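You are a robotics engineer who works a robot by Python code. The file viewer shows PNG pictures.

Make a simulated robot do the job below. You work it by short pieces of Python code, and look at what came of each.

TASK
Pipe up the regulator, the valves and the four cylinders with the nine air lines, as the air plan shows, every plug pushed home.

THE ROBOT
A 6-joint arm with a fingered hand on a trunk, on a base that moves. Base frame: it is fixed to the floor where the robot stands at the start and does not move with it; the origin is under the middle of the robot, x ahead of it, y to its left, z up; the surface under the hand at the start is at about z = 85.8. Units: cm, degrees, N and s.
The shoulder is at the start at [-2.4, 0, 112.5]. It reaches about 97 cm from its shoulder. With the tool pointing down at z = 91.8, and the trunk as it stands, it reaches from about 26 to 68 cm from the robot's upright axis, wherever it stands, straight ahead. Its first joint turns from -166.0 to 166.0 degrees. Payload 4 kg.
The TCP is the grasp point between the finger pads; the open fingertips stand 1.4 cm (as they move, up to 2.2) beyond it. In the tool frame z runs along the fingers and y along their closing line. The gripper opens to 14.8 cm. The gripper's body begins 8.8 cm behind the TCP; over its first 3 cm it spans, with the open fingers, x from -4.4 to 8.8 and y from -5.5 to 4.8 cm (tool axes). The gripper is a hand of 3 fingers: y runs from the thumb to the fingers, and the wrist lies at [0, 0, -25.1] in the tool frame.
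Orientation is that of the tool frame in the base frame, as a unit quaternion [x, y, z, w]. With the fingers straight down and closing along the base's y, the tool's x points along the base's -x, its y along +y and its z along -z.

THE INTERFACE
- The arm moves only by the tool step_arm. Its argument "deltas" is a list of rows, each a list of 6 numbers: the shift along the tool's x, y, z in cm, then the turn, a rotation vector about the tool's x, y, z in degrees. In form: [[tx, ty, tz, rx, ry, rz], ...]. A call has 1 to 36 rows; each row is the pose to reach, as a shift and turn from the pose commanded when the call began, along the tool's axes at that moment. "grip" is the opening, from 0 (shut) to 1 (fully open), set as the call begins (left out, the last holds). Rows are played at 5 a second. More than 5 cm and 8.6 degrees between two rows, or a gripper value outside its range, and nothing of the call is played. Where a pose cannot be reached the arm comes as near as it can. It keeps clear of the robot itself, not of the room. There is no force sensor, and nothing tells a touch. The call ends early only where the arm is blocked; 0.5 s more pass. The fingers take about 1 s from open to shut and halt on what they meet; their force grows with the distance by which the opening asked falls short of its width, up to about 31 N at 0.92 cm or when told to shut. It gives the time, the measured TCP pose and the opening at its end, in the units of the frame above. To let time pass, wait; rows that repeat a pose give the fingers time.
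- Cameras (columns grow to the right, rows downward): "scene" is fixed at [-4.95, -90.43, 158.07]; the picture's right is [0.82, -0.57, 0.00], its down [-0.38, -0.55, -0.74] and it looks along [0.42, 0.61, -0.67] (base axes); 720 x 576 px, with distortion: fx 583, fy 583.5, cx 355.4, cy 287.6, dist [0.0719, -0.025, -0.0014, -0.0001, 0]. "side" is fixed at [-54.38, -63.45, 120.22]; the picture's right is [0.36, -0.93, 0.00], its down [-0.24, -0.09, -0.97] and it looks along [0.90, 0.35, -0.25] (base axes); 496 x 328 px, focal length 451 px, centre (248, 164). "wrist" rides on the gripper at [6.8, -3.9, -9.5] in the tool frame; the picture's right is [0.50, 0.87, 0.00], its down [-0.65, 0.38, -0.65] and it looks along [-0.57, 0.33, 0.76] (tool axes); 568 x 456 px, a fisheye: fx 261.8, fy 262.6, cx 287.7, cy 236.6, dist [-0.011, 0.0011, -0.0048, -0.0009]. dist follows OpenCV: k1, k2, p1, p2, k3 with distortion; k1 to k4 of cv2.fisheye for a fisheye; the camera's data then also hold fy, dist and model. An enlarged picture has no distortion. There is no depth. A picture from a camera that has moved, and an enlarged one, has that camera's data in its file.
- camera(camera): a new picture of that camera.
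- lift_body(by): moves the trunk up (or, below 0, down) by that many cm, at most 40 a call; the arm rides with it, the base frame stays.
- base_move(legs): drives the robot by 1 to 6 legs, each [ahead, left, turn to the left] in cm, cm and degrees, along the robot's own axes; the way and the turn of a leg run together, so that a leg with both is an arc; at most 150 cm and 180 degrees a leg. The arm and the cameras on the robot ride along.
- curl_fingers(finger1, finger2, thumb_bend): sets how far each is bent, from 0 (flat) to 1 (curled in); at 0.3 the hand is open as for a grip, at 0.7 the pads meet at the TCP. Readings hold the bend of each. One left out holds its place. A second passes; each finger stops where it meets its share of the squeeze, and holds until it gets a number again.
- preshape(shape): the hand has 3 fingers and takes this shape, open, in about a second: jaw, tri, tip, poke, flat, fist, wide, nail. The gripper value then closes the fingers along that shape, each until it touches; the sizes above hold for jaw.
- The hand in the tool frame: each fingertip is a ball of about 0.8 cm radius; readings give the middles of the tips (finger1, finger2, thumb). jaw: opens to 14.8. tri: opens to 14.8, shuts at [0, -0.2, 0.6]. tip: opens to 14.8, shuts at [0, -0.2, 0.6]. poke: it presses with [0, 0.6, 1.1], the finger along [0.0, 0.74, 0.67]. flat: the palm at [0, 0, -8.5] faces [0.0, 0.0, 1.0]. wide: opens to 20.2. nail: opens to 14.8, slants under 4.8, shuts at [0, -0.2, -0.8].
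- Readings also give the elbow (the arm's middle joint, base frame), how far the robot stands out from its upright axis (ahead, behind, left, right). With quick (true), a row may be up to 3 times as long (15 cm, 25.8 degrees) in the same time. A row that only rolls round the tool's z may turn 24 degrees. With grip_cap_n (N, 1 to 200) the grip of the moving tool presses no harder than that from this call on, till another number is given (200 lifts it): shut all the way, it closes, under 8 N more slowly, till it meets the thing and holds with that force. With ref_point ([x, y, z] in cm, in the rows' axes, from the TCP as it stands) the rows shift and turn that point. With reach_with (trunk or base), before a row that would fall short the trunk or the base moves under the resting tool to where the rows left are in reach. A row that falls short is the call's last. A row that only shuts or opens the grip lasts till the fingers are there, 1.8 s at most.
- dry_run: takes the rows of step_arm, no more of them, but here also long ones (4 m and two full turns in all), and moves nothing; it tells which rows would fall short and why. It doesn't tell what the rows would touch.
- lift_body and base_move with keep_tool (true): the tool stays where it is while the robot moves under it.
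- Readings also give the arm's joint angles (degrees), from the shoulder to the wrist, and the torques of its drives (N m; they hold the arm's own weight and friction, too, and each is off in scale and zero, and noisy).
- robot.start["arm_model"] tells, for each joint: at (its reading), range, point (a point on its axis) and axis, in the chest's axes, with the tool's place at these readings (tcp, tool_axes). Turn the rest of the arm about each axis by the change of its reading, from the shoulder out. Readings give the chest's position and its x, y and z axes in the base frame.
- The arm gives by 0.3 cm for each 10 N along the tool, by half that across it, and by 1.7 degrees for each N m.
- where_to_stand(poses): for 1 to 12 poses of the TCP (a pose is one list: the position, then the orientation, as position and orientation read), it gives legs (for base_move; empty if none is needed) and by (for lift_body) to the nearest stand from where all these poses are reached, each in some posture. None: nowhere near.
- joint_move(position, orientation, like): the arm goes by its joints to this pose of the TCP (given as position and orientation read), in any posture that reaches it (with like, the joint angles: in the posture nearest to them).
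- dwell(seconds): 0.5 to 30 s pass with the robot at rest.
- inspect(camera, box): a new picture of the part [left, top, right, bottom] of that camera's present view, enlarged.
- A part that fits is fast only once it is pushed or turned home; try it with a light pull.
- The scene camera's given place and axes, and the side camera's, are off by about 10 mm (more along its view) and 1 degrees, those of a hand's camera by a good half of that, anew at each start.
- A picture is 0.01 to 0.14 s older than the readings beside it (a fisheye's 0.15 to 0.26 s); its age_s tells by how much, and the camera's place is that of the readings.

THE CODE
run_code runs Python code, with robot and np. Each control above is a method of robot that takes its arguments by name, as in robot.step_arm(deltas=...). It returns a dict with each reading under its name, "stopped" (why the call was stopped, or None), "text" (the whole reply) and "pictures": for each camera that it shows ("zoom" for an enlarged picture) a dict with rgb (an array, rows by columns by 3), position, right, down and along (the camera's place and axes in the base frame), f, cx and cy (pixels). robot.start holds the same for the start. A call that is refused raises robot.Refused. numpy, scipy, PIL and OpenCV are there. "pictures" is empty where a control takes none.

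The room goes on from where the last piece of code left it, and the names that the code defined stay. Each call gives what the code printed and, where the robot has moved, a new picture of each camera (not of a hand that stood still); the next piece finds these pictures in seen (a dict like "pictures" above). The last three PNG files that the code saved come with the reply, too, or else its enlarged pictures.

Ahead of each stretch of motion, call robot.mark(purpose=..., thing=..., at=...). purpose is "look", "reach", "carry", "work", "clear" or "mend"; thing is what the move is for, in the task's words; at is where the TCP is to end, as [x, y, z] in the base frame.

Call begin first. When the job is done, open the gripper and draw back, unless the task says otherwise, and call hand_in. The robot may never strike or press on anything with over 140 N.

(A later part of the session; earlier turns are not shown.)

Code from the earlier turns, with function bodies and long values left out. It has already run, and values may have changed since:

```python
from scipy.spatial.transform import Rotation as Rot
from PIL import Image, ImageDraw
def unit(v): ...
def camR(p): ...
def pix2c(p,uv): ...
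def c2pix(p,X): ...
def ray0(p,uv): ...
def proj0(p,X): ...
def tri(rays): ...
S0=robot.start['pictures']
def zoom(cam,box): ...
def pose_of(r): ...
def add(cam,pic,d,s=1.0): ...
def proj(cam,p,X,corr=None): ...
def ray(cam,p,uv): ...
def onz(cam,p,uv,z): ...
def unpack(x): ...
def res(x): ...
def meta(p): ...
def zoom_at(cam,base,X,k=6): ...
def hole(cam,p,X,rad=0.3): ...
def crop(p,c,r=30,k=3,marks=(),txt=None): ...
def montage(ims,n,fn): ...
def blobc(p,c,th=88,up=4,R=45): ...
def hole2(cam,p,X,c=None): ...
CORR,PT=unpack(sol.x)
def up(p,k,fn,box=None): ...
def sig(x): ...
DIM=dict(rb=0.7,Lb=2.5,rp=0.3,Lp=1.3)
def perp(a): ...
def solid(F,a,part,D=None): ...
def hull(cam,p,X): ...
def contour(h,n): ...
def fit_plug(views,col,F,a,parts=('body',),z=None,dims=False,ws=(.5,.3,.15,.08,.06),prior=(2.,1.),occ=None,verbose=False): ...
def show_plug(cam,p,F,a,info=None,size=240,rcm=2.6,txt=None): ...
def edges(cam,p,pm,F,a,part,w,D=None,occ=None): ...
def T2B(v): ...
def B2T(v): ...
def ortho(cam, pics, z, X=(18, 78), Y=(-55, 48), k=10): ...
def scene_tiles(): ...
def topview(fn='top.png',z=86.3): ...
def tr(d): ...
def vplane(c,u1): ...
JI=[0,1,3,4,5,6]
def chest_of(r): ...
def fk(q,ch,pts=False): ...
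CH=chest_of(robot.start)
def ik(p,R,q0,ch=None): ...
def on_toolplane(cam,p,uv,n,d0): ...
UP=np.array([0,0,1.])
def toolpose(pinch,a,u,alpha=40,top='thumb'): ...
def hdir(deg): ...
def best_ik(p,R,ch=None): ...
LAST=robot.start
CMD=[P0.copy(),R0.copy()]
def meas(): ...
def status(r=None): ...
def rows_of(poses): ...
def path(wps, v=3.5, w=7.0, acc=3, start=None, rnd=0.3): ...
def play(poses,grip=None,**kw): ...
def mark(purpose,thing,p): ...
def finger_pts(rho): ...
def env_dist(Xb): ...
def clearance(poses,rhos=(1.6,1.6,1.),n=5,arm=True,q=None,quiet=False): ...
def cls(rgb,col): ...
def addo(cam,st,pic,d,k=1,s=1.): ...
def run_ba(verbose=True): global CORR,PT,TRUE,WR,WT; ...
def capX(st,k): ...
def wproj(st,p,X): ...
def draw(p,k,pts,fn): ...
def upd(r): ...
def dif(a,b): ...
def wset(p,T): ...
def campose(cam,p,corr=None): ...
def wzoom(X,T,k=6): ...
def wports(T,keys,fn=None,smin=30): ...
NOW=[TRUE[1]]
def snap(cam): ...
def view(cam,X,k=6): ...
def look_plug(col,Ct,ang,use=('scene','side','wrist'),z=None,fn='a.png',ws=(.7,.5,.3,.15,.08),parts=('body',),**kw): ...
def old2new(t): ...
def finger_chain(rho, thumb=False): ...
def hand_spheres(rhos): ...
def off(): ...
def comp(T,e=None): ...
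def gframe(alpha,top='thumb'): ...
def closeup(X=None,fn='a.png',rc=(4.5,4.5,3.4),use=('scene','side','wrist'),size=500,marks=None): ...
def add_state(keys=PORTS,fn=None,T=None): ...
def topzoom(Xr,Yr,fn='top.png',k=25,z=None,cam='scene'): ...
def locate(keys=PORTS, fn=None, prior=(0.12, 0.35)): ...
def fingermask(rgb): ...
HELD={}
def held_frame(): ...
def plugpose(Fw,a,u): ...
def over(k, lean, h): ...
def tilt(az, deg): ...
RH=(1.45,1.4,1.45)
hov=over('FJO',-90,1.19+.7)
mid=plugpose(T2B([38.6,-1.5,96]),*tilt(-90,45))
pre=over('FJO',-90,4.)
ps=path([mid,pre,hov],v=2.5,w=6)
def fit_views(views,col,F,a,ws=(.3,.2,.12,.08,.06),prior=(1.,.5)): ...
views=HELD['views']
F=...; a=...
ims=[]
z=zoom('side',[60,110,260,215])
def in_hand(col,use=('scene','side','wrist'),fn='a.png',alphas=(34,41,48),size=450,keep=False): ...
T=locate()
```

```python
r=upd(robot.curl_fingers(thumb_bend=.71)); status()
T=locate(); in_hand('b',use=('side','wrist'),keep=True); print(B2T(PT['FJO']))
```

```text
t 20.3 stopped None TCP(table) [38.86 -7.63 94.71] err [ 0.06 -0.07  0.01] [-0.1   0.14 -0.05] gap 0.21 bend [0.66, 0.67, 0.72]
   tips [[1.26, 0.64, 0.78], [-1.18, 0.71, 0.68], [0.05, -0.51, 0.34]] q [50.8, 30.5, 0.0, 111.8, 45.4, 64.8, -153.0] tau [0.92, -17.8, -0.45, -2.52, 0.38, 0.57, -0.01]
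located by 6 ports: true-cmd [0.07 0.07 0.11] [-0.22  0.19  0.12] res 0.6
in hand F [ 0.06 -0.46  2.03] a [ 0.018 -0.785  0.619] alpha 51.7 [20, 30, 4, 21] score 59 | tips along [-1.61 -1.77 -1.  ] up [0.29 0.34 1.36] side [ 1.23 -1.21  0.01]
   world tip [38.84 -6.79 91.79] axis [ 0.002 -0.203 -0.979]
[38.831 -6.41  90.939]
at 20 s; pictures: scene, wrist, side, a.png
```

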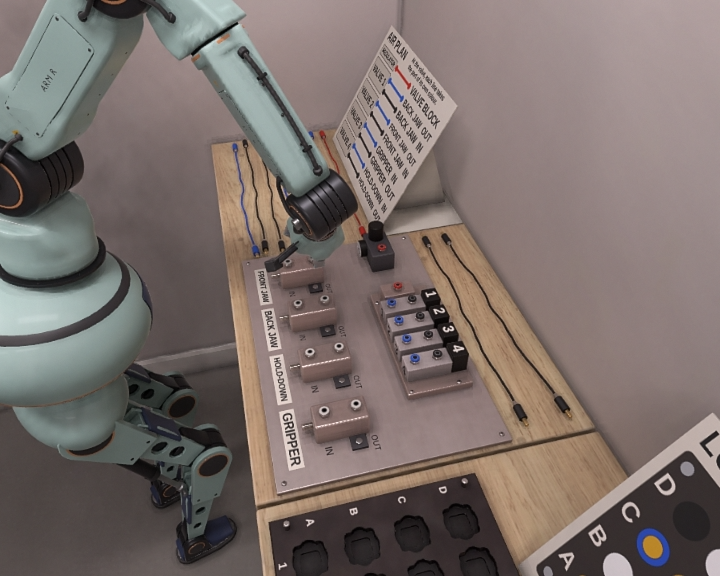

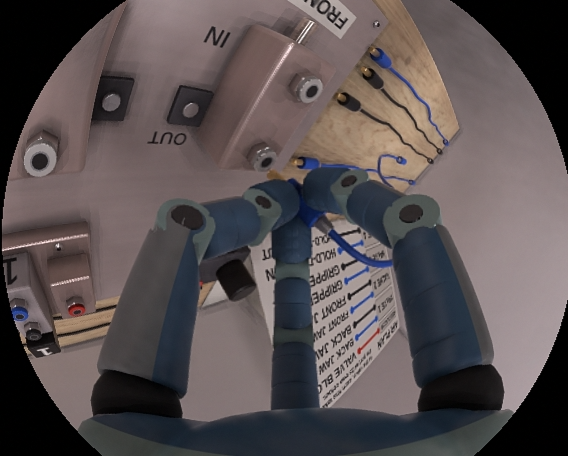

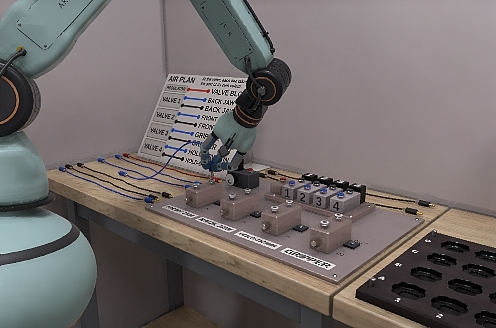

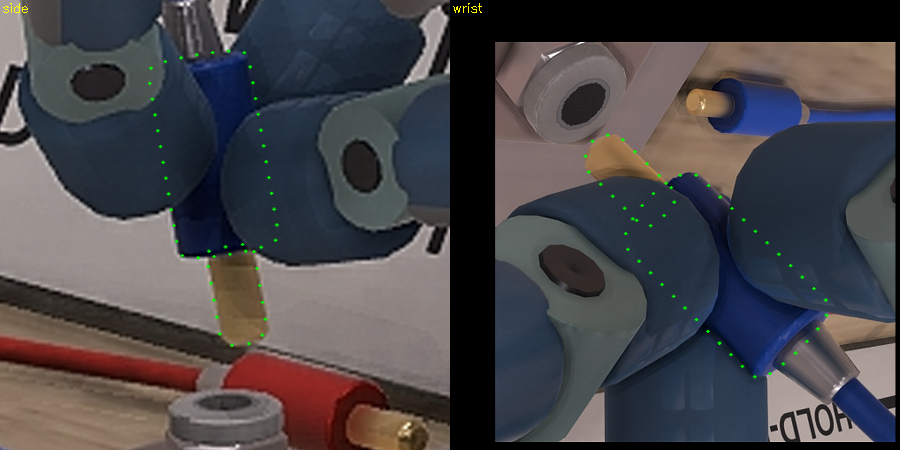

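```python
def tool_on_plane(uv,n,d0):
    d=WR@pix2c(S0['wrist'],uv)[0]; return WT+d*(d0-WT@n)/(d@n)
zz=wzoom(NOW[0][0]+NOW[0][1]@[0,-1,-2.],NOW[0],1.9)
up(zz,1.5,'a.png')
for nm,uv,n,d0 in[('tD',(265,202),[1,0,0],.8),('tP',(184,215),[1,0,0],.88),('1D',(348,181),[.5,-.866,0],.86+.15),('1P',(411,213),[.5,-.866,0],.9+.08)]:
    q=tool_on_plane(uv,np.array(n,float),d0); print(nm,q,q@[.866,.5,0])
```

```text
tD [ 0.8   -1.713 -1.283] -0.16360158000945746
tP [ 0.88  -4.154 -3.815] -1.3150242115834951
1D [ 3.019  0.577 -1.037] 2.9023681517500814
1P [ 4.192  1.289 -3.963] 4.274992907615761
at 20 s; pictures: a.png
```

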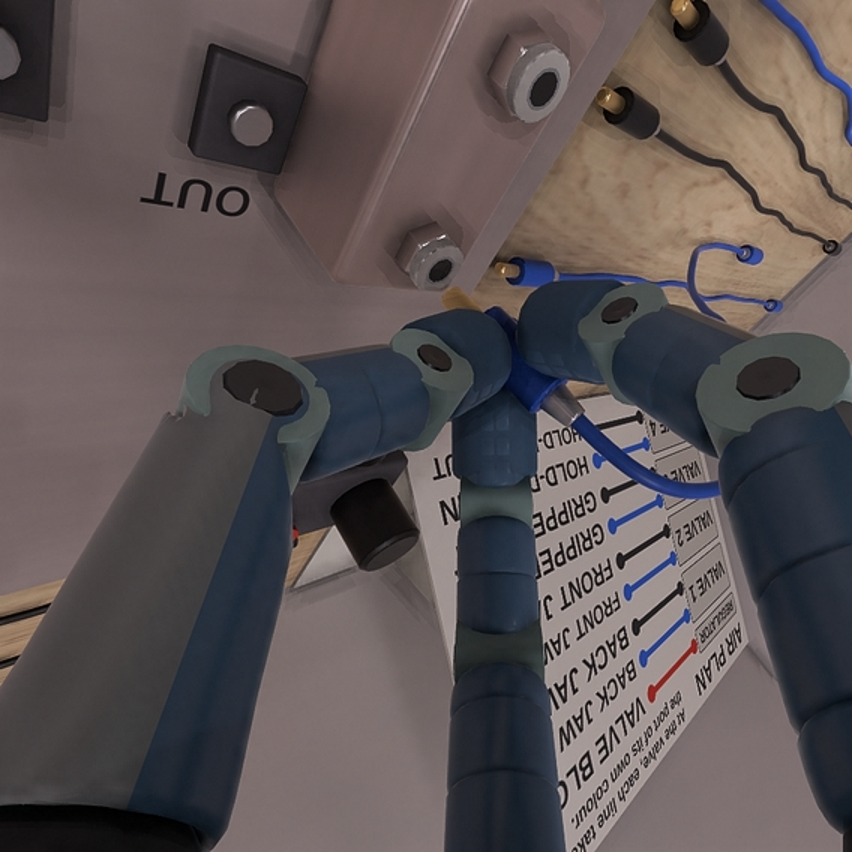

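```python
_fc0=finger_chain
def finger_chain(rho,thumb=False):
    if thumb and rho<.7: return np.array([3.55,-9.2]),np.array([4.15,-3.9]),np.array([1.78,-1.45]),np.array([.51,.34])
    return _fc0(rho,thumb)
RH=(1.42,1.42,.5)
def err_now(): return NOW[0][0]-CMD[0],NOW[0][1]@CMD[1].T
hov=comp(over('FJO',-90,1.19+.4),err_now())
ps=path([hov],v=1.,w=4,acc=2); clearance(ps,RH); clearance([over('FJO',-90,0)],RH)
E1=err_now()
r=play(ps+[hov]); status()
T=locate(); in_hand('b',use=('side','wrist'),alphas=(46,52),keep=True); print(B2T(PT['FJO']))
```

```text
5 rows; clear: [(1.77, 'portFJO', 'f2_0', 4), (2.51, 'FJ', 'f2_1', 4), (2.71, 'BJ', 'f2_8', 4), (2.98, 'portBJO', 'f2_9', 4), (3.36, 'portFJI', 'f0_0', 4)]
   ik err 0.00 qmin [  51.   31.    0.  108.   46.   65. -159.] qmax [  54.   38.    0.  112.   50.   75. -154.] max step 3.0 end [  54.   38.    0.  108.   50.   75. -159.]
1 rows; clear: [(0.37, 'portFJO', 'f2_0', 0), (1.03, 'FJ', 'f2_1', 0), (1.58, 'BJ', 'f2_9', 0), (1.99, 'portBJO', 'f2_10', 0), (2.3, 'portFJI', 'f0_1', 0)]
   ik err 0.00 qmin [  54.   40.    0.  107.   50.   73. -160.] qmax [  54.   40.    0.  107.   50.   73. -160.] max step 0 end [  54.   40.    0.  107.   50.   73. -160.]
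t 21.7 stopped None TCP(table) [38.85 -7.74 93.97] err [ 0.06  0.05 -0.06] [ 0.05 -0.12  0.31] gap 0.21 bend [0.66, 0.67, 0.72]
   tips [[1.26, 0.64, 0.78], [-1.18, 0.71, 0.68], [-0.02, -0.36, 0.42]] q [54.2, 38.2, 0.0, 107.6, 49.5, 74.8, -159.0] tau [1.23, -19.09, -0.16, -2.08, 0.39, 0.71, -0.05]
located by 5 ports: true-cmd [-0.01  0.13  0.1 ] [-0.18  0.09  0.31] res 0.8
in hand F [-0.01 -0.5   2.14] a [ 0.046 -0.817  0.574] alpha 54.9 [12, 26, 14, 20] score 49 | tips along [-1.65 -1.88 -1.1 ] up [0.44 0.51 1.33] side [ 1.35 -1.08  0.06]
   world tip [38.79 -6.35 91.23] axis [-0.026 -0.055 -0.998]
[38.831 -6.41  90.939]
at 22 s; pictures: scene, wrist, side, a.png
```

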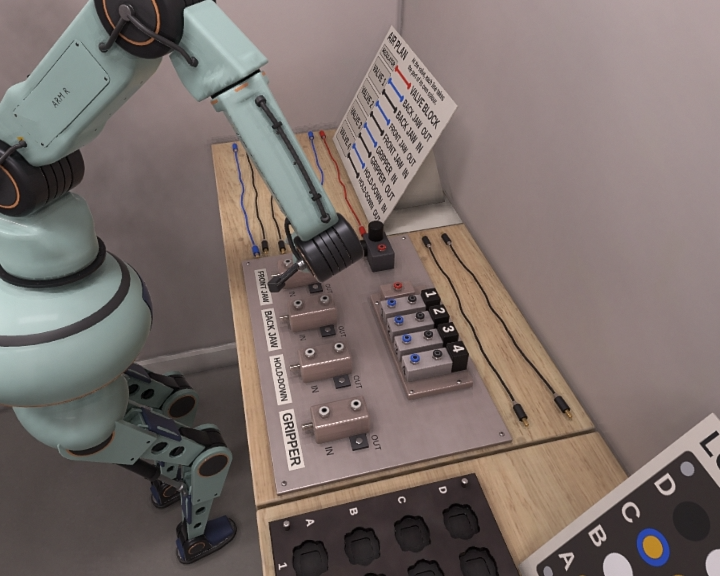

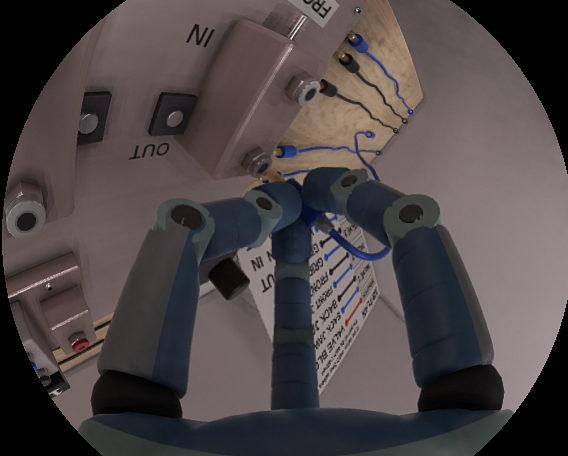

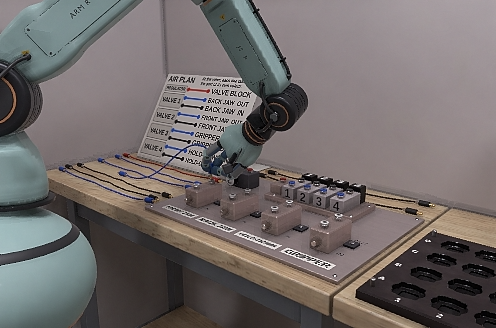

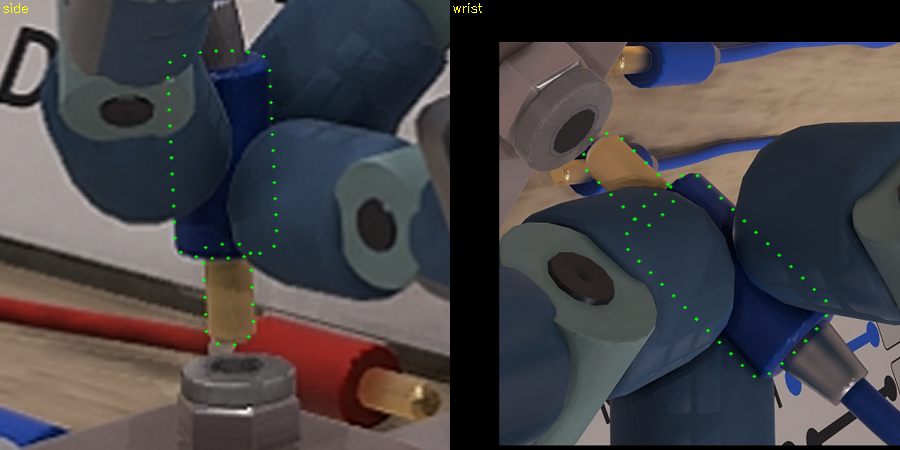

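```python
tip=HELD['Fw']+HELD['aw']*DIM['Lp']; d=PT['FJO']-tip; h=-d[2]; d[2]=0; print(B2T(d),h)
p0,Rc=CMD[0].copy(),CMD[1].copy()
zs=[.12,h+.1,h+.45,h+.85,h+1.19,h+1.4,h+1.55,h+1.55]
mark('work','plug of the blue air line, pushed into FRONT JAW OUT',p0+d-[0,0,zs[-1]])
r=play([(p0+d-[0,0,z],Rc) for z in zs]); status()
T=locate(prior=(.3,.6)); in_hand('b',use=('side','wrist'),alphas=(46,52),keep=True); print(B2T(PT['FJO']),'face over port %.2f'%(HELD['Fw'][2]-PT['FJO'][2]))
```

```text
[ 0.039 -0.065  0.   ] 0.29460602686773996
t 23.4 stopped None TCP(table) [38.85 -7.98 92.31] err [ 0.02 -0.14  0.12] [ 0.21 -0.15  0.15] gap 0.09 bend [0.67, 0.67, 0.7]
   tips [[0.82, 0.62, 0.8], [-1.02, 0.72, 0.72], [0.01, -0.6, 0.58]] q [54.2, 40.5, 0.0, 107.0, 49.9, 73.7, -160.3] tau [0.46, -18.32, -0.03, -1.86, 0.29, 0.44, 0.01]
located by 3 ports: true-cmd [-0.04 -0.08  0.24] [-0.05 -0.03  0.29] res 0.1
in hand F [-0.   -0.4   1.91] a [-0.045 -0.802  0.596] alpha 53.4 [2, 0, 2, 0] score 2 | tips along [-1.52 -1.56 -0.63] up [0.3  0.28 1.19] side [ 0.75 -1.09 -0.03]
   world tip [38.91 -6.7  89.74] axis [ 0.067 -0.026 -0.997]
[38.831 -6.41  90.939] face over port -0.01
at 23 s; pictures: scene, wrist, side, a.png
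```

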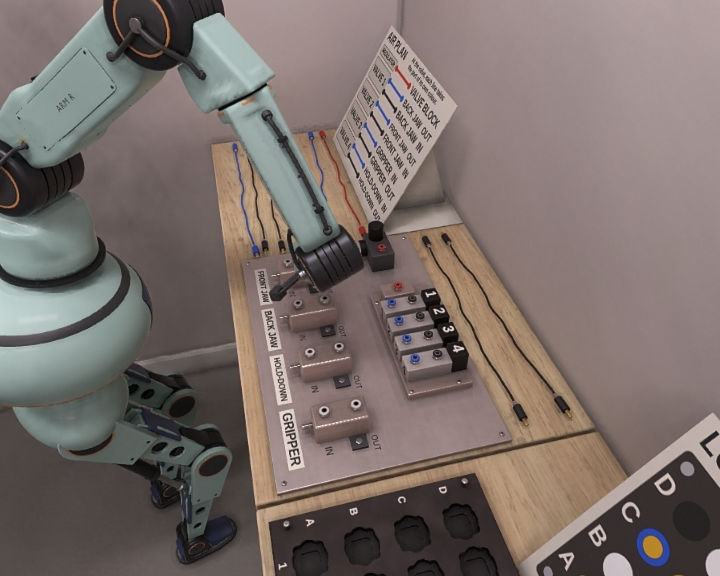

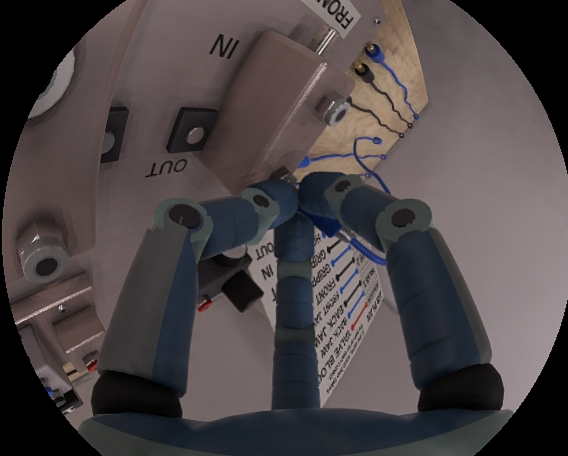

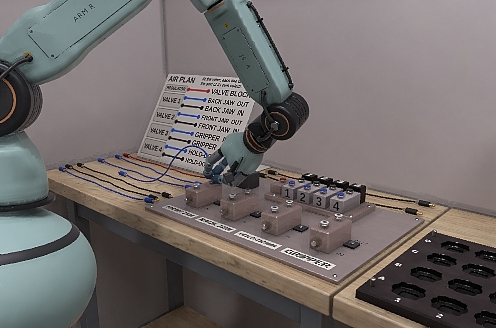

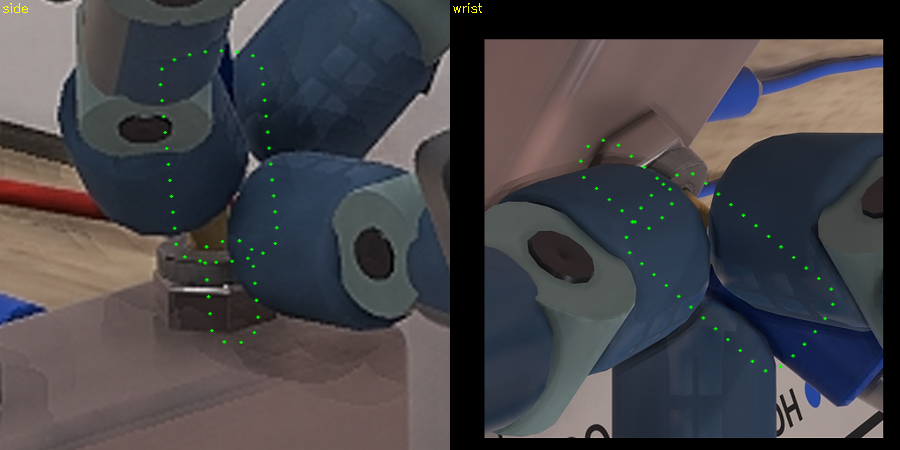

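```python
closeup(PT['FJO']+[0,0,1.8],rc=(4,3.5,3.5),use=('side','wrist'),size=750)
z=zoom('side',[110,120,260,215]); up(z,2,'b.png')
```

```text
at 23 s; pictures: b.png
```

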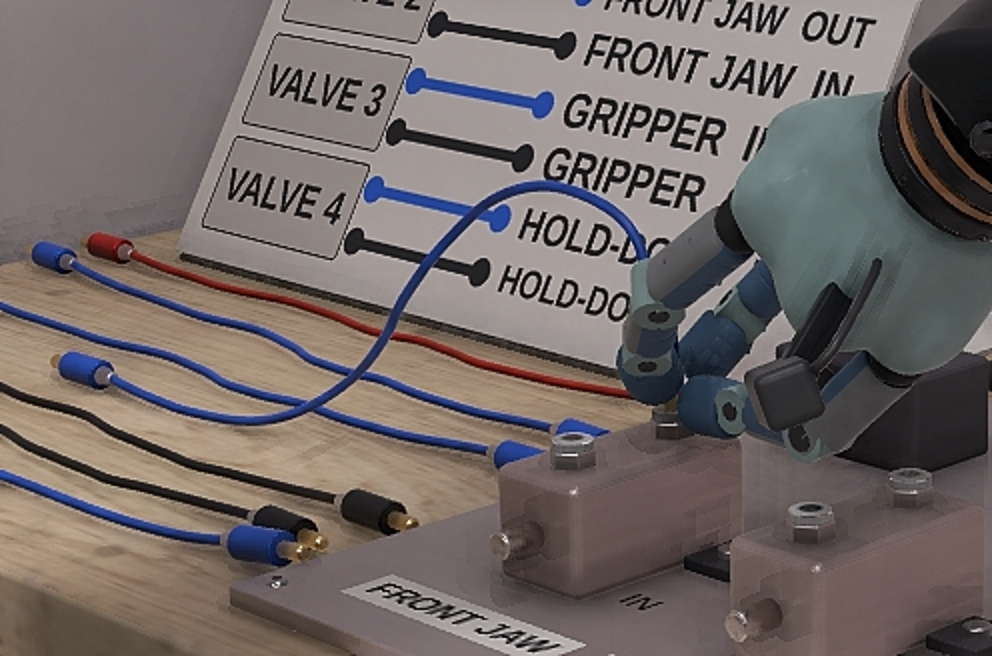

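```python
def montage(ims,n,fn):
    n=min(n,len(ims)); h=max(i.shape[0] for i in ims); w=max(i.shape[1] for i in ims)
    M=np.zeros((h*((len(ims)+n-1)//n),w*n,3),np.uint8)
    for j,i in enumerate(ims): M[h*(j//n):h*(j//n)+i.shape[0],w*(j%n):w*(j%n)+i.shape[1]]=i
    im=Image.fromarray(M); im.thumbnail((1800,1800)); im.save(fn)
X=PT['FJO']+[0,0,1.8]
views=[(cam,view(cam,X,6 if cam!='wrist' else 4)) for cam in('side','wrist')]
res_=[]
for h,tl in[(.6,8),(.8,12),(1.,15),(1.2,10),(.4,10)]:
    a=unit(T2B([0,-np.sin(np.radians(tl)),-np.cos(np.radians(tl))])); F=PT['FJO']-a*h
    F,a,inf=fit_views(views,'b',F,a,prior=(.3,.2)); print(h,tl,B2T(F-PT['FJO']),B2T(a),inf['n'],inf['med']); res_.append((sum(inf['n']),F,a))
_,F,a=max(res_,key=lambda t:t[0]); ims=[]
for cam,p in views:
    o,R=campose(cam,p); r=3.3*p['f']/((F-o)@R)[2]
    ims.append(crop(p,proj(cam,p,X)[0],r=r,k=380/r,marks=[(contour(hull(cam,p,solid(F,a,pt)),n)[0],(0,255,0)) for pt,n in(('body',36),('pin',16))]))
montage(ims,2,'a.png')
T=NOW[0]; print(B2T(T[0]+np.array(LAST['fingertips'])@T[1].T-PT['FJO']))
```

```text
0.6 8 [-0.138  0.071  0.854] [ 0.119 -0.245 -0.962] [0, 2, 6, 3] 0.3574830170631277
0.8 12 [-0.002  0.207  0.84 ] [-0.013 -0.254 -0.967] [1, 1, 18, 4] 0.14454986610783754
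1.0 15 [0.166 0.547 0.952] [-0.206 -0.565 -0.799] [0, 9, 21, 3] 0.7702801050115584
1.2 10 [-0.107  0.081  1.151] [ 0.005 -0.235 -0.972] [0, 6, 10, 3] 0.2336822927474049
0.4 10 [-0.225 -0.267  0.356] [ 0.028 -0.161 -0.987] [0, 2, 8, 2] 0.2809123040728201
[[-0.859 -0.508  1.462]
 [ 0.977 -0.51   1.63 ]
 [-0.032 -1.435  0.656]]
at 23 s; pictures: a.png
```

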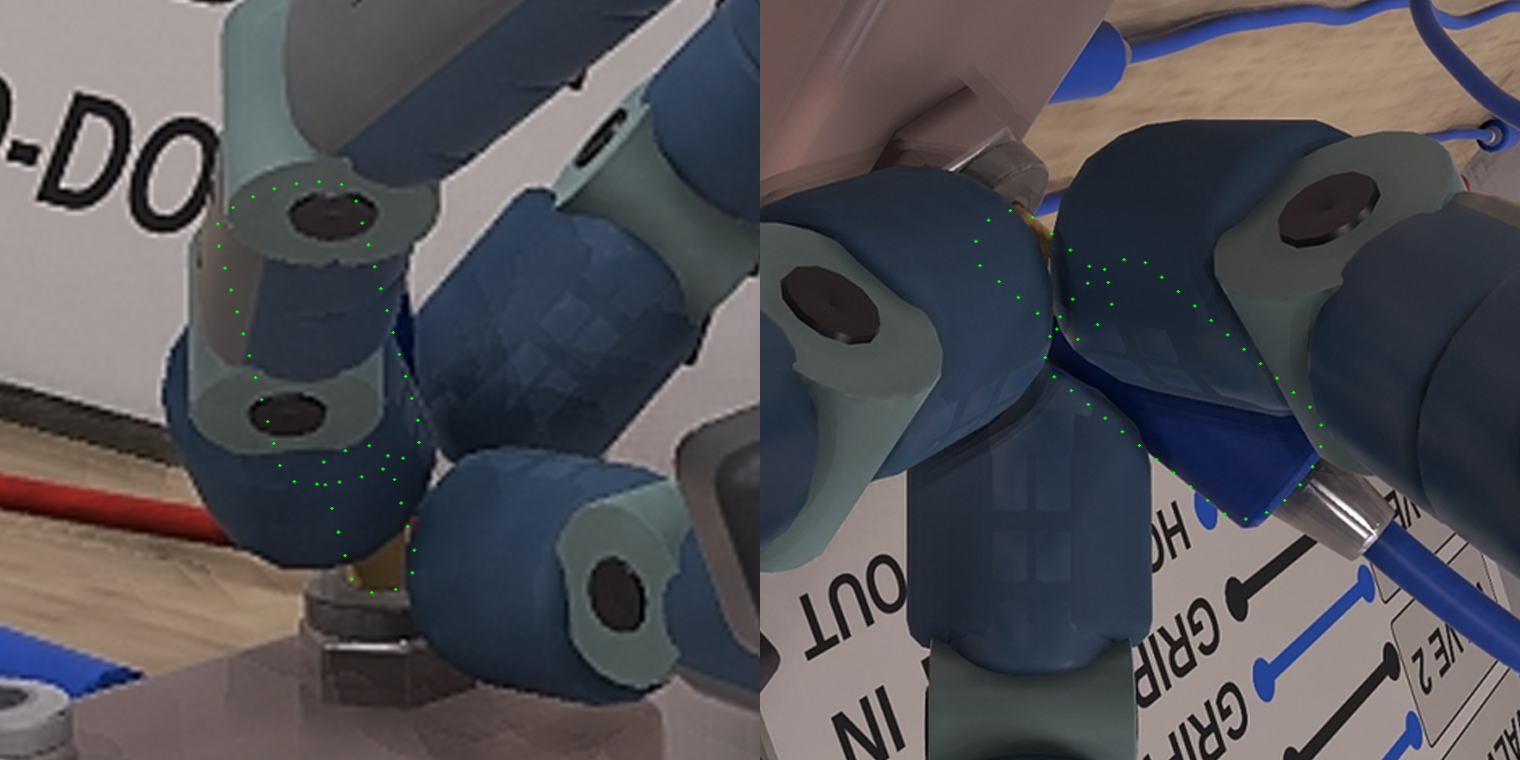

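```python
mark('mend','plug of the blue air line in FRONT JAW OUT',CMD[0])
r=upd(robot.curl_fingers(finger1=.62,finger2=.62)); status()
T=locate(prior=(.3,.6))
closeup(PT['FJO']+[0,0,1.8],rc=(4,3.5,3.5),use=('side','wrist'),size=600)
```

```text
t 24.3 stopped None TCP(table) [38.87 -7.81 92.29] err [0.04 0.04 0.1 ] [ 0.1  -0.17  0.39] gap 1.16 bend [0.62, 0.62, 0.7]
   tips [[1.98, 1.17, 0.61], [-2.01, 1.17, 0.64], [0.01, -0.6, 0.58]] q [54.1, 40.5, 0.0, 107.1, 49.9, 73.5, -160.3] tau [1.13, -19.63, -0.12, -2.25, 0.33, 0.76, 0.01]
located by 3 ports: true-cmd [-0.03  0.15  0.04] [-0.12 -0.14 -0.08] res 0.5
at 24 s; pictures: scene, wrist, side, a.png
```

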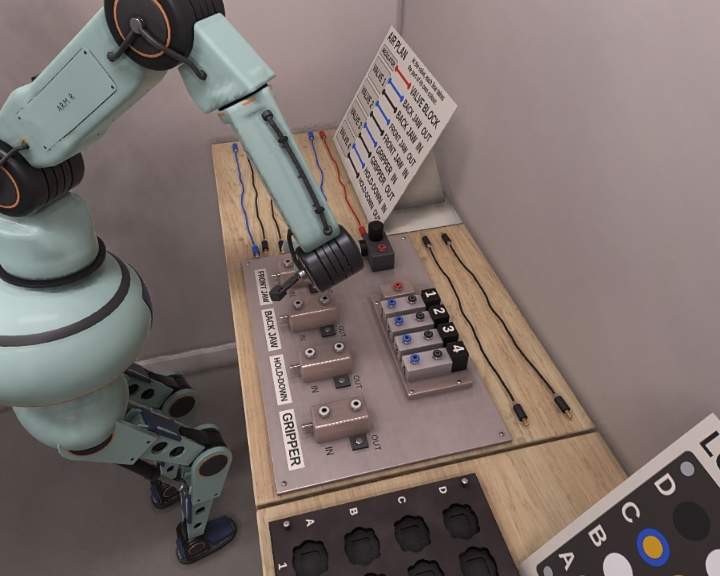

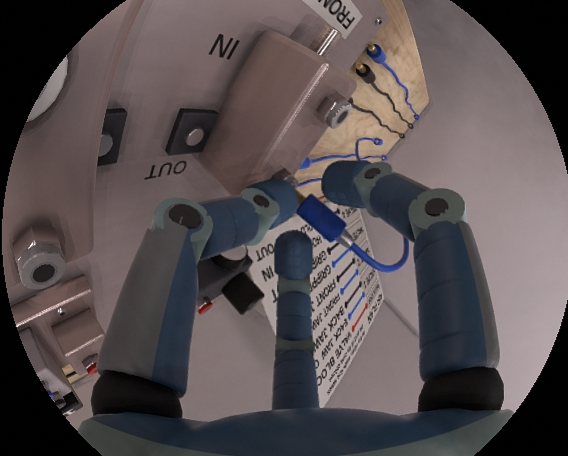

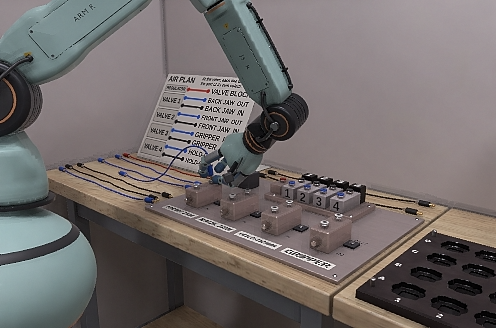

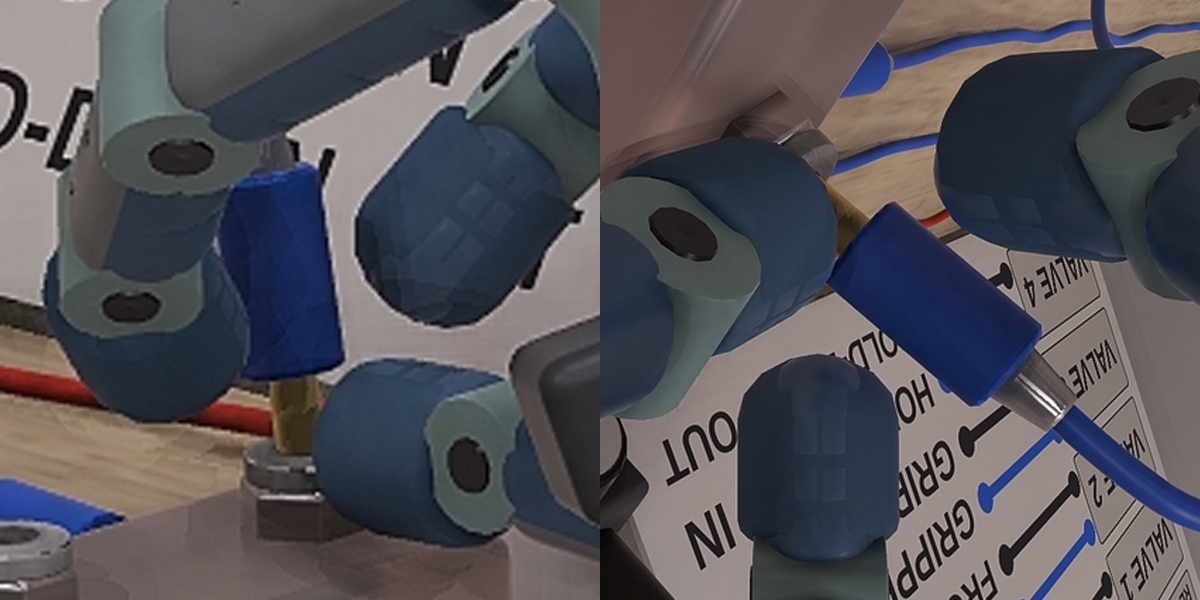

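```python
def at_port(k,col,use=('scene','side','wrist'),inits=((0.,0,0),(.9,0,0)),fn='a.png',size=400):
    X=PT[k]+[0,0,1.5]; views=[(cam,view(cam,X,6 if cam!='wrist' else 4.5)) for cam in use]; best=None
    for h,tl,az in inits:
        a=unit(-UP*np.cos(np.radians(tl))-hdir(az)*np.sin(np.radians(tl))); F=PT[k]-a*h
        F,a,inf=fit_plug(views,col,F,a,parts=('body','pin') if h>.4 else ('body',),ws=(.35,.2,.12,.08,.06),occ=[fingermask(p['rgb']) for c,p in views],prior=(.3,.2))
        sc=0
        for cam,p,pt,E,N,s in inf['M']:
            if len(E) and pt=='body': e=((proj(cam,p,solid(F,a,pt))@N.T).max(0)-(E*N).sum(1))/np.sqrt(1+(s*.006)**2); sc+=np.exp(-e**2/2).sum()
        if best is None or sc>best[0]: best=(sc,F,a,inf)
    sc,F,a,inf=best; print(k,'face - port',B2T(F-PT[k]).round(2),'axis',B2T(a).round(3),inf['n'],'score %.0f'%sc)
    montage([show_plug(cam,p,F,a,size=size,rcm=3,txt=cam+' '+k) for cam,p in views],3,fn); return F,a
F,a=at_port('FJO','b',use=('side','wrist'),inits=((.9,8,90),(1.,12,90),(.8,5,90)),size=600)
```

```text
FJO face - port [-0.04  0.18  0.87] axis [-0.011 -0.161 -0.987] [46, 15, 67, 7] score 63
at 24 s; pictures: a.png
```

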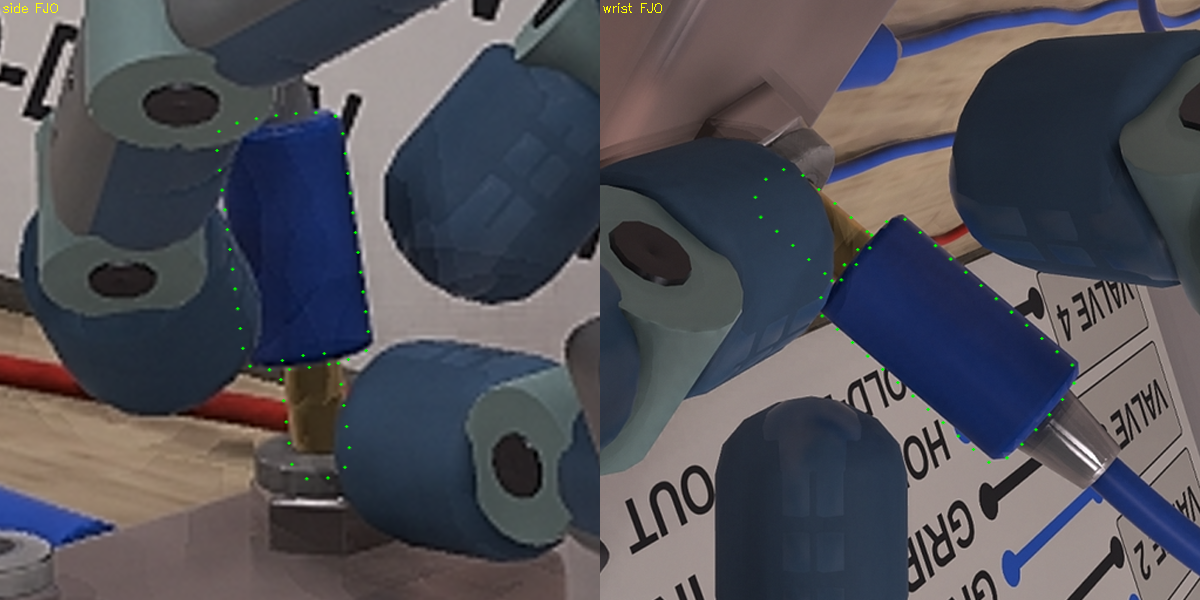

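```python
def uprt(c,lean,deg=0):  # tips' centre at c, hand leaning by deg toward azimuth lean, thumb on that side
    d=hdir(lean); cs,sn=np.cos(np.radians(deg)),np.sin(np.radians(deg)); z=-UP*cs-d*sn; y=-(d*cs-UP*sn)
    R=np.array([np.cross(y,z),y,z]).T; return np.array(c)-z*.6,R
c=F-a*1.5; e=err_now()
w1=comp(uprt(c+T2B([0,-.85,-.2]),-90,36),e); g=comp(uprt(c,-90,0),e)
ps=path([w1,g],v=1.,w=7,acc=2); clearance(ps[:3],(2.3,2.3,.6)); clearance(ps[3:],(2.2,2.2,2.2))
for i,(p,R) in enumerate(ps):
    t=p+R@[0,-.6 if i<3 else -2.2,.58]-F; print(i,round(float(np.linalg.norm(np.cross(t,a))),2),round(float(t@a),2),end=' | ')
mark('mend','plug of the blue air line in FRONT JAW OUT',g[0])
r=play(ps[:3]); r=play(ps[3:]+[g],grip=2.8/14.8); status()
T=locate(); F,a=at_port('FJO','b',inits=((.9,8,90),(1.,12,90),(.8,5,90)))
print(B2T(T[0]+T[1]@[0,0,.6]-(F-a*1.5)))
```

```text
3 rows; clear: [(0.27, 'portFJO', 'f2_0', 0), (0.85, 'FJ', 'f2_1', 0), (1.49, 'BJ', 'f2_9', 0), (1.83, 'portFJI', 'f0_0', 0), (1.92, 'portBJO', 'f2_10', 0)]
   ik err 0.00 qmin [  50.   32.    0.  108.   45.   63. -159.] qmax [  54.   39.    0.  112.   50.   72. -152.] max step 5.0 end [  50.   32.    0.  112.   45.   63. -152.]
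7 rows; clear: [(1.01, 'FJ', 'f2_0', 0), (1.05, 'portFJO', 'f2_0', 0), (2.43, 'portFJI', 'f0_0', 6), (3.48, 'BJ', 'f2_8', 0), (3.5, 'portBJO', 'f2_8', 0)]
   ik err 0.00 qmin [  29.   17.    0.  114.    7.   35. -148.] qmax [  47.   28.    0.  121.   42.   58. -103.] max step 11.0 end [  29.   17.    0.  121.    7.   35. -103.]
0 1.44 0.52 | 1 1.44 0.01 | 2 1.42 -0.56 | 3 2.52 0.3 | 4 2.53 0.02 | 5 2.52 -0.26 | 6 2.48 -0.55 | 7 2.41 -0.83 | 8 2.34 -1.03 | 9 2.31 -1.09 | t 27.2 stopped None TCP(table) [38.89 -6.15 93.78] err [ 0.05 -0.02 -0.06] [-0.   -0.12  0.07] gap 2.73 bend [0.62, 0.62, 0.62]
   tips [[1.82, 1.03, 0.59], [-1.89, 1.13, 0.58], [0.06, -2.25, 0.6]] q [29.3, 17.3, 0.0, 121.4, 6.7, 35.0, -103.7] tau [0.06, -14.27, -0.33, -3.89, 0.02, 0.05, -0.02]
located by 8 ports: true-cmd [-0.06  0.01 -0.  ] [-0.04 -0.28 -0.09] res 8.4
FJO face - port [0.   0.16 0.9 ] axis [-0.014 -0.163 -0.987] [7, 0, 51, 15, 31, 0] score 69
[-0.072 -0.122 -0.081]
at 27 s; pictures: scene, wrist, side, a.png
```

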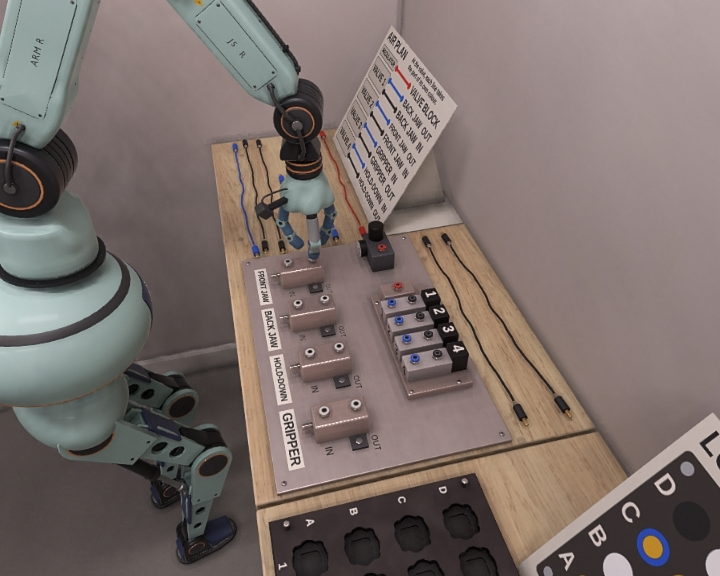

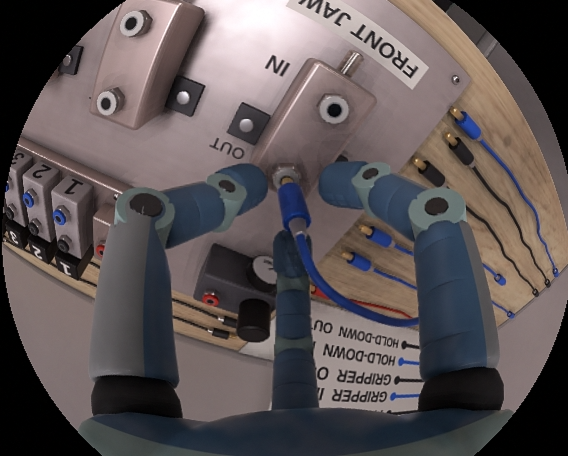

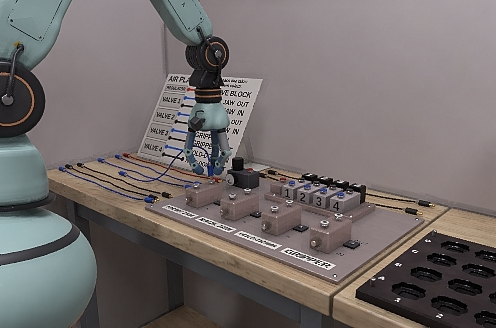

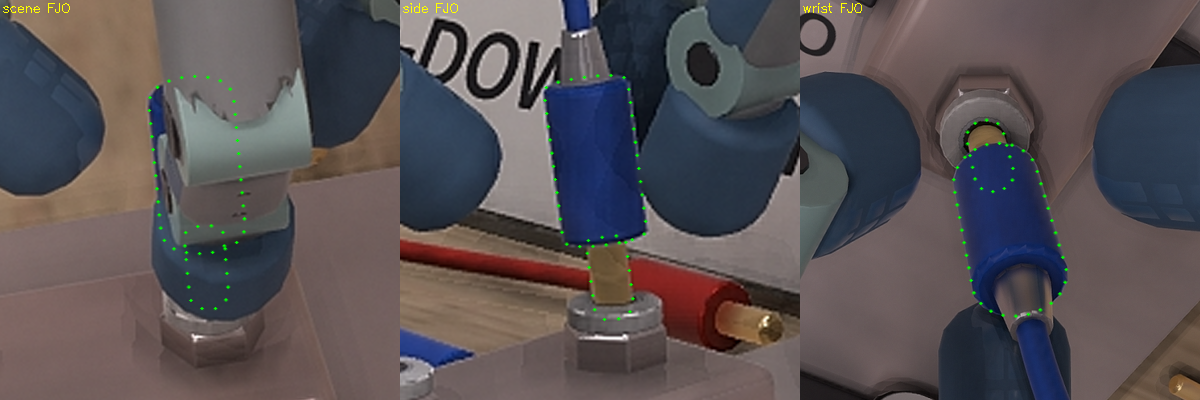

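```python
g=(CMD[0]+T2B([.06,.1,0]),CMD[1])
r=play([g,g],grip=0); status()
def about(T,piv,Rw): return piv+Rw@(T[0]-piv),Rw@T[1]
piv=PT['FJO']-[0,0,.15]; rv=np.cross(a,-UP); Rw=Rot.from_rotvec(unit(rv)*np.arcsin(np.linalg.norm(rv))*.85)
ps=[about(g,piv,(Rw**t).as_matrix()) for t in(.35,.7,1,1)]
r=play(ps); status()
T=locate(prior=(.3,.6)); F,a=at_port('FJO','b',use=('side','wrist'),inits=((.9,0,90),(.7,3,90),(.9,5,90)),size=500)
```

```text
t 28.1 stopped None TCP(table) [38.87 -5.9  93.87] err [-0.04  0.14  0.03] [ 0.11 -0.1   0.2 ] gap 0.9 bend [0.67, 0.67, 0.68]
   tips [[1.18, 0.67, 0.64], [-1.2, 0.8, 0.62], [0.04, -1.29, 0.58]] q [29.0, 17.4, 0.0, 121.3, 6.7, 34.9, -103.5] tau [0.08, -14.8, -0.41, -3.0, 0.03, 0.12, 0.0]
t 29.3 stopped None TCP(table) [38.83 -6.5  93.86] err [-0.03 -0.04 -0.  ] [ 0.19 -0.1   0.12] gap 1.08 bend [0.69, 0.69, 0.67]
   tips [[0.86, 0.57, 0.51], [-0.82, 0.56, 0.56], [0.02, -1.02, 0.54]] q [34.8, 18.5, 0.0, 120.7, 20.9, 37.7, -120.7] tau [0.0, -14.78, -0.04, -3.43, 0.01, 0.06, 0.0]
located by 8 ports: true-cmd [-0.03  0.02  0.02] [-0.06 -0.    0.13] res 0.6
FJO face - port [0.02 0.04 1.06] axis [ 0.002  0.002 -1.   ] [27, 26, 18, 0] score 34
at 29 s; pictures: scene, wrist, side, a.png
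```

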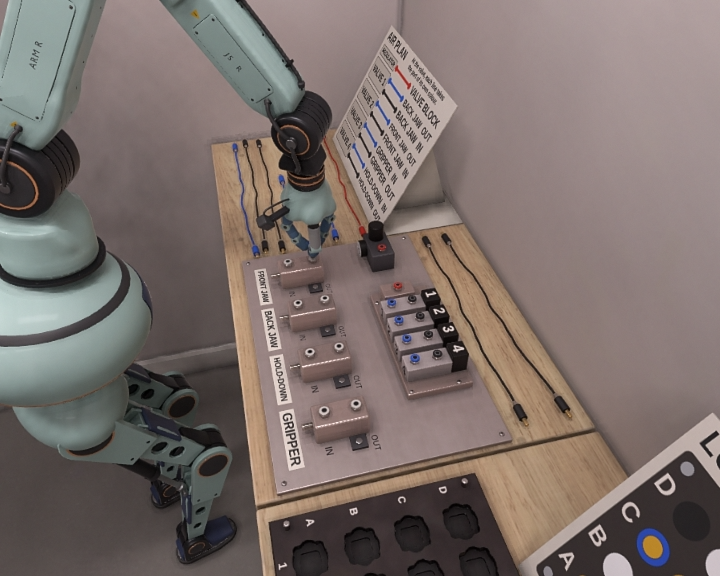

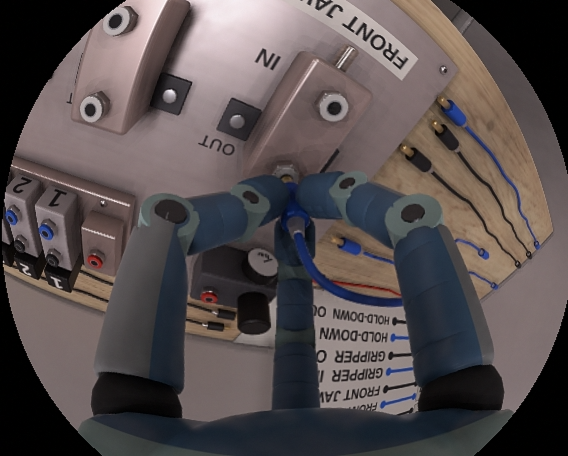

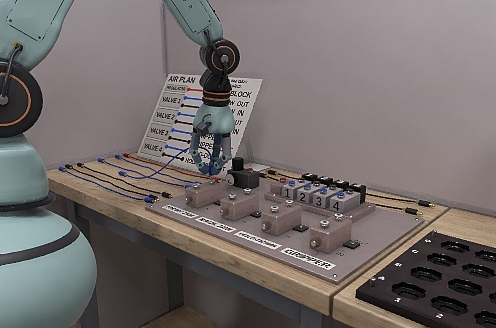

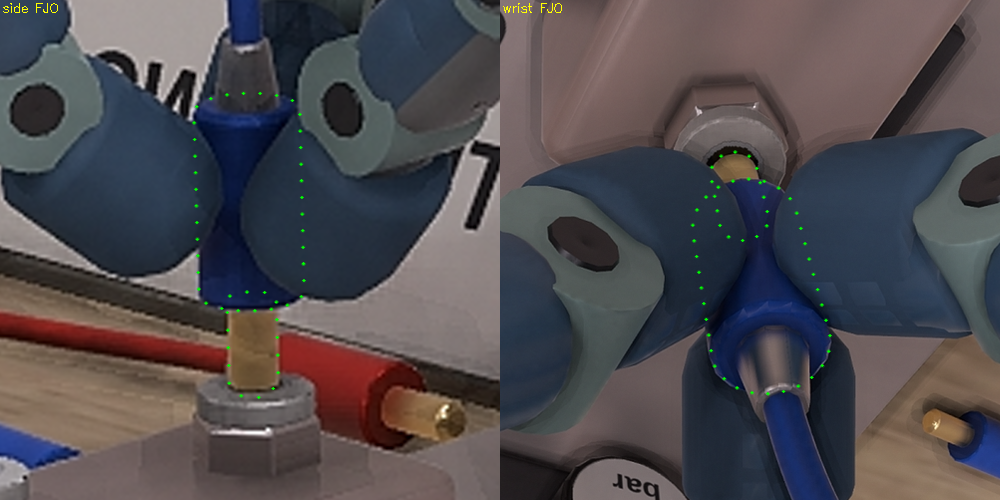

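```python
def jac(q):
    p,R=fk(q,CH); J=[]
    for j in JI:
        q1=np.array(q,float); q1[j]+=.01; J.append((fk(q1,CH)[0]-p)/100/np.radians(.01))
    return np.array(J)   # m/rad, 6x3
p0,Rc=CMD[0]+T2B([-.02,-.03,0]),CMD[1].copy(); tau0=np.array(LAST['joint torques'])[JI]; print(jac(np.array(LAST['joint angles']))[:,2])
mark('work','plug of the blue air line, pushed home in FRONT JAW OUT',p0-[0,0,1.4])
zprev=0
for i,z in enumerate((.5,.95,1.4)):
    r=play([(p0-[0,0,(z+zprev)/2],Rc),(p0-[0,0,z],Rc),(p0-[0,0,z],Rc)]); zprev=z; status()
    print('   dtau',np.array(LAST['joint torques'])[JI]-tau0)
    T=locate(prior=(.3,.6)); F,a=at_port('FJO','b',use=('side','wrist'),inits=((max(1.06-z,0),0,90),(max(1.06-z,0)+.3,0,90),(.9,0,90)),size=400,fn='abc'[i]+'.png')
```

```text
[ 0.027 -0.412 -0.221  0.02   0.016  0.   ]
t 30.1 stopped None TCP(table) [38.83 -6.54 93.41] err [-0.02 -0.05  0.05] [ 0.19 -0.1   0.12] gap 1.09 bend [0.69, 0.69, 0.67]
   tips [[0.86, 0.57, 0.51], [-0.82, 0.56, 0.56], [-0.03, -1.07, 0.44]] q [34.8, 18.9, 0.0, 121.0, 21.2, 37.0, -121.1] tau [-0.06, -13.26, -0.39, -2.21, 0.16, 0.12, -0.08]
   dtau [-0.06  1.52  1.22  0.15  0.06 -0.08]
located by 7 ports: true-cmd [-0.08  0.01  0.24] [ 0.11 -0.13  0.18] res 0.6
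FJO face - port [0.02 0.05 0.66] axis [-0.025 -0.039 -0.999] [27, 11, 16, 0] score 31
t 30.7 stopped None TCP(table) [38.86 -6.64 93.16] err [ 0.02 -0.14  0.25] [ 0.22 -0.22  0.22] gap 1.1 bend [0.69, 0.69, 0.67]
   tips [[0.86, 0.57, 0.51], [-0.82, 0.56, 0.56], [-0.03, -1.07, 0.44]] q [34.7, 19.2, 0.0, 121.0, 21.3, 36.6, -121.3] tau [-0.33, -12.01, -0.32, -1.14, 0.0, 0.14, -0.03]
   dtau [-0.33  2.77  2.29 -0.01  0.08 -0.03]
located by 7 ports: true-cmd [-0.08  0.01  0.39] [ 0.09 -0.17  0.2 ] res 0.7
FJO face - port [-0.01  0.02  0.44] axis [-0.02  -0.028 -0.999] [25, 6, 18, 0] score 29
t 31.4 stopped None TCP(table) [38.88 -6.5  92.75] err [ 0.03 -0.01  0.29] [ 0.19 -0.1   0.12] gap 1.1 bend [0.69, 0.69, 0.67]
   tips [[0.88, 0.62, 0.47], [-0.82, 0.56, 0.56], [-0.03, -1.07, 0.44]] q [34.8, 19.8, 0.0, 121.0, 21.7, 36.1, -121.7] tau [0.08, -11.08, 0.1, -0.83, -0.1, -0.27, -0.04]
   dtau [ 0.08  3.7   2.6  -0.11 -0.33 -0.04]
located by 5 ports: true-cmd [-0.06 -0.01  0.48] [-0.11 -0.13  0.17] res 0.8
FJO face - port [0.03 0.06 0.05] axis [-0.024 -0.019 -1.   ] [27, 18] score 33
at 31 s; pictures: scene, wrist, side, a.png, b.png, c.png
```

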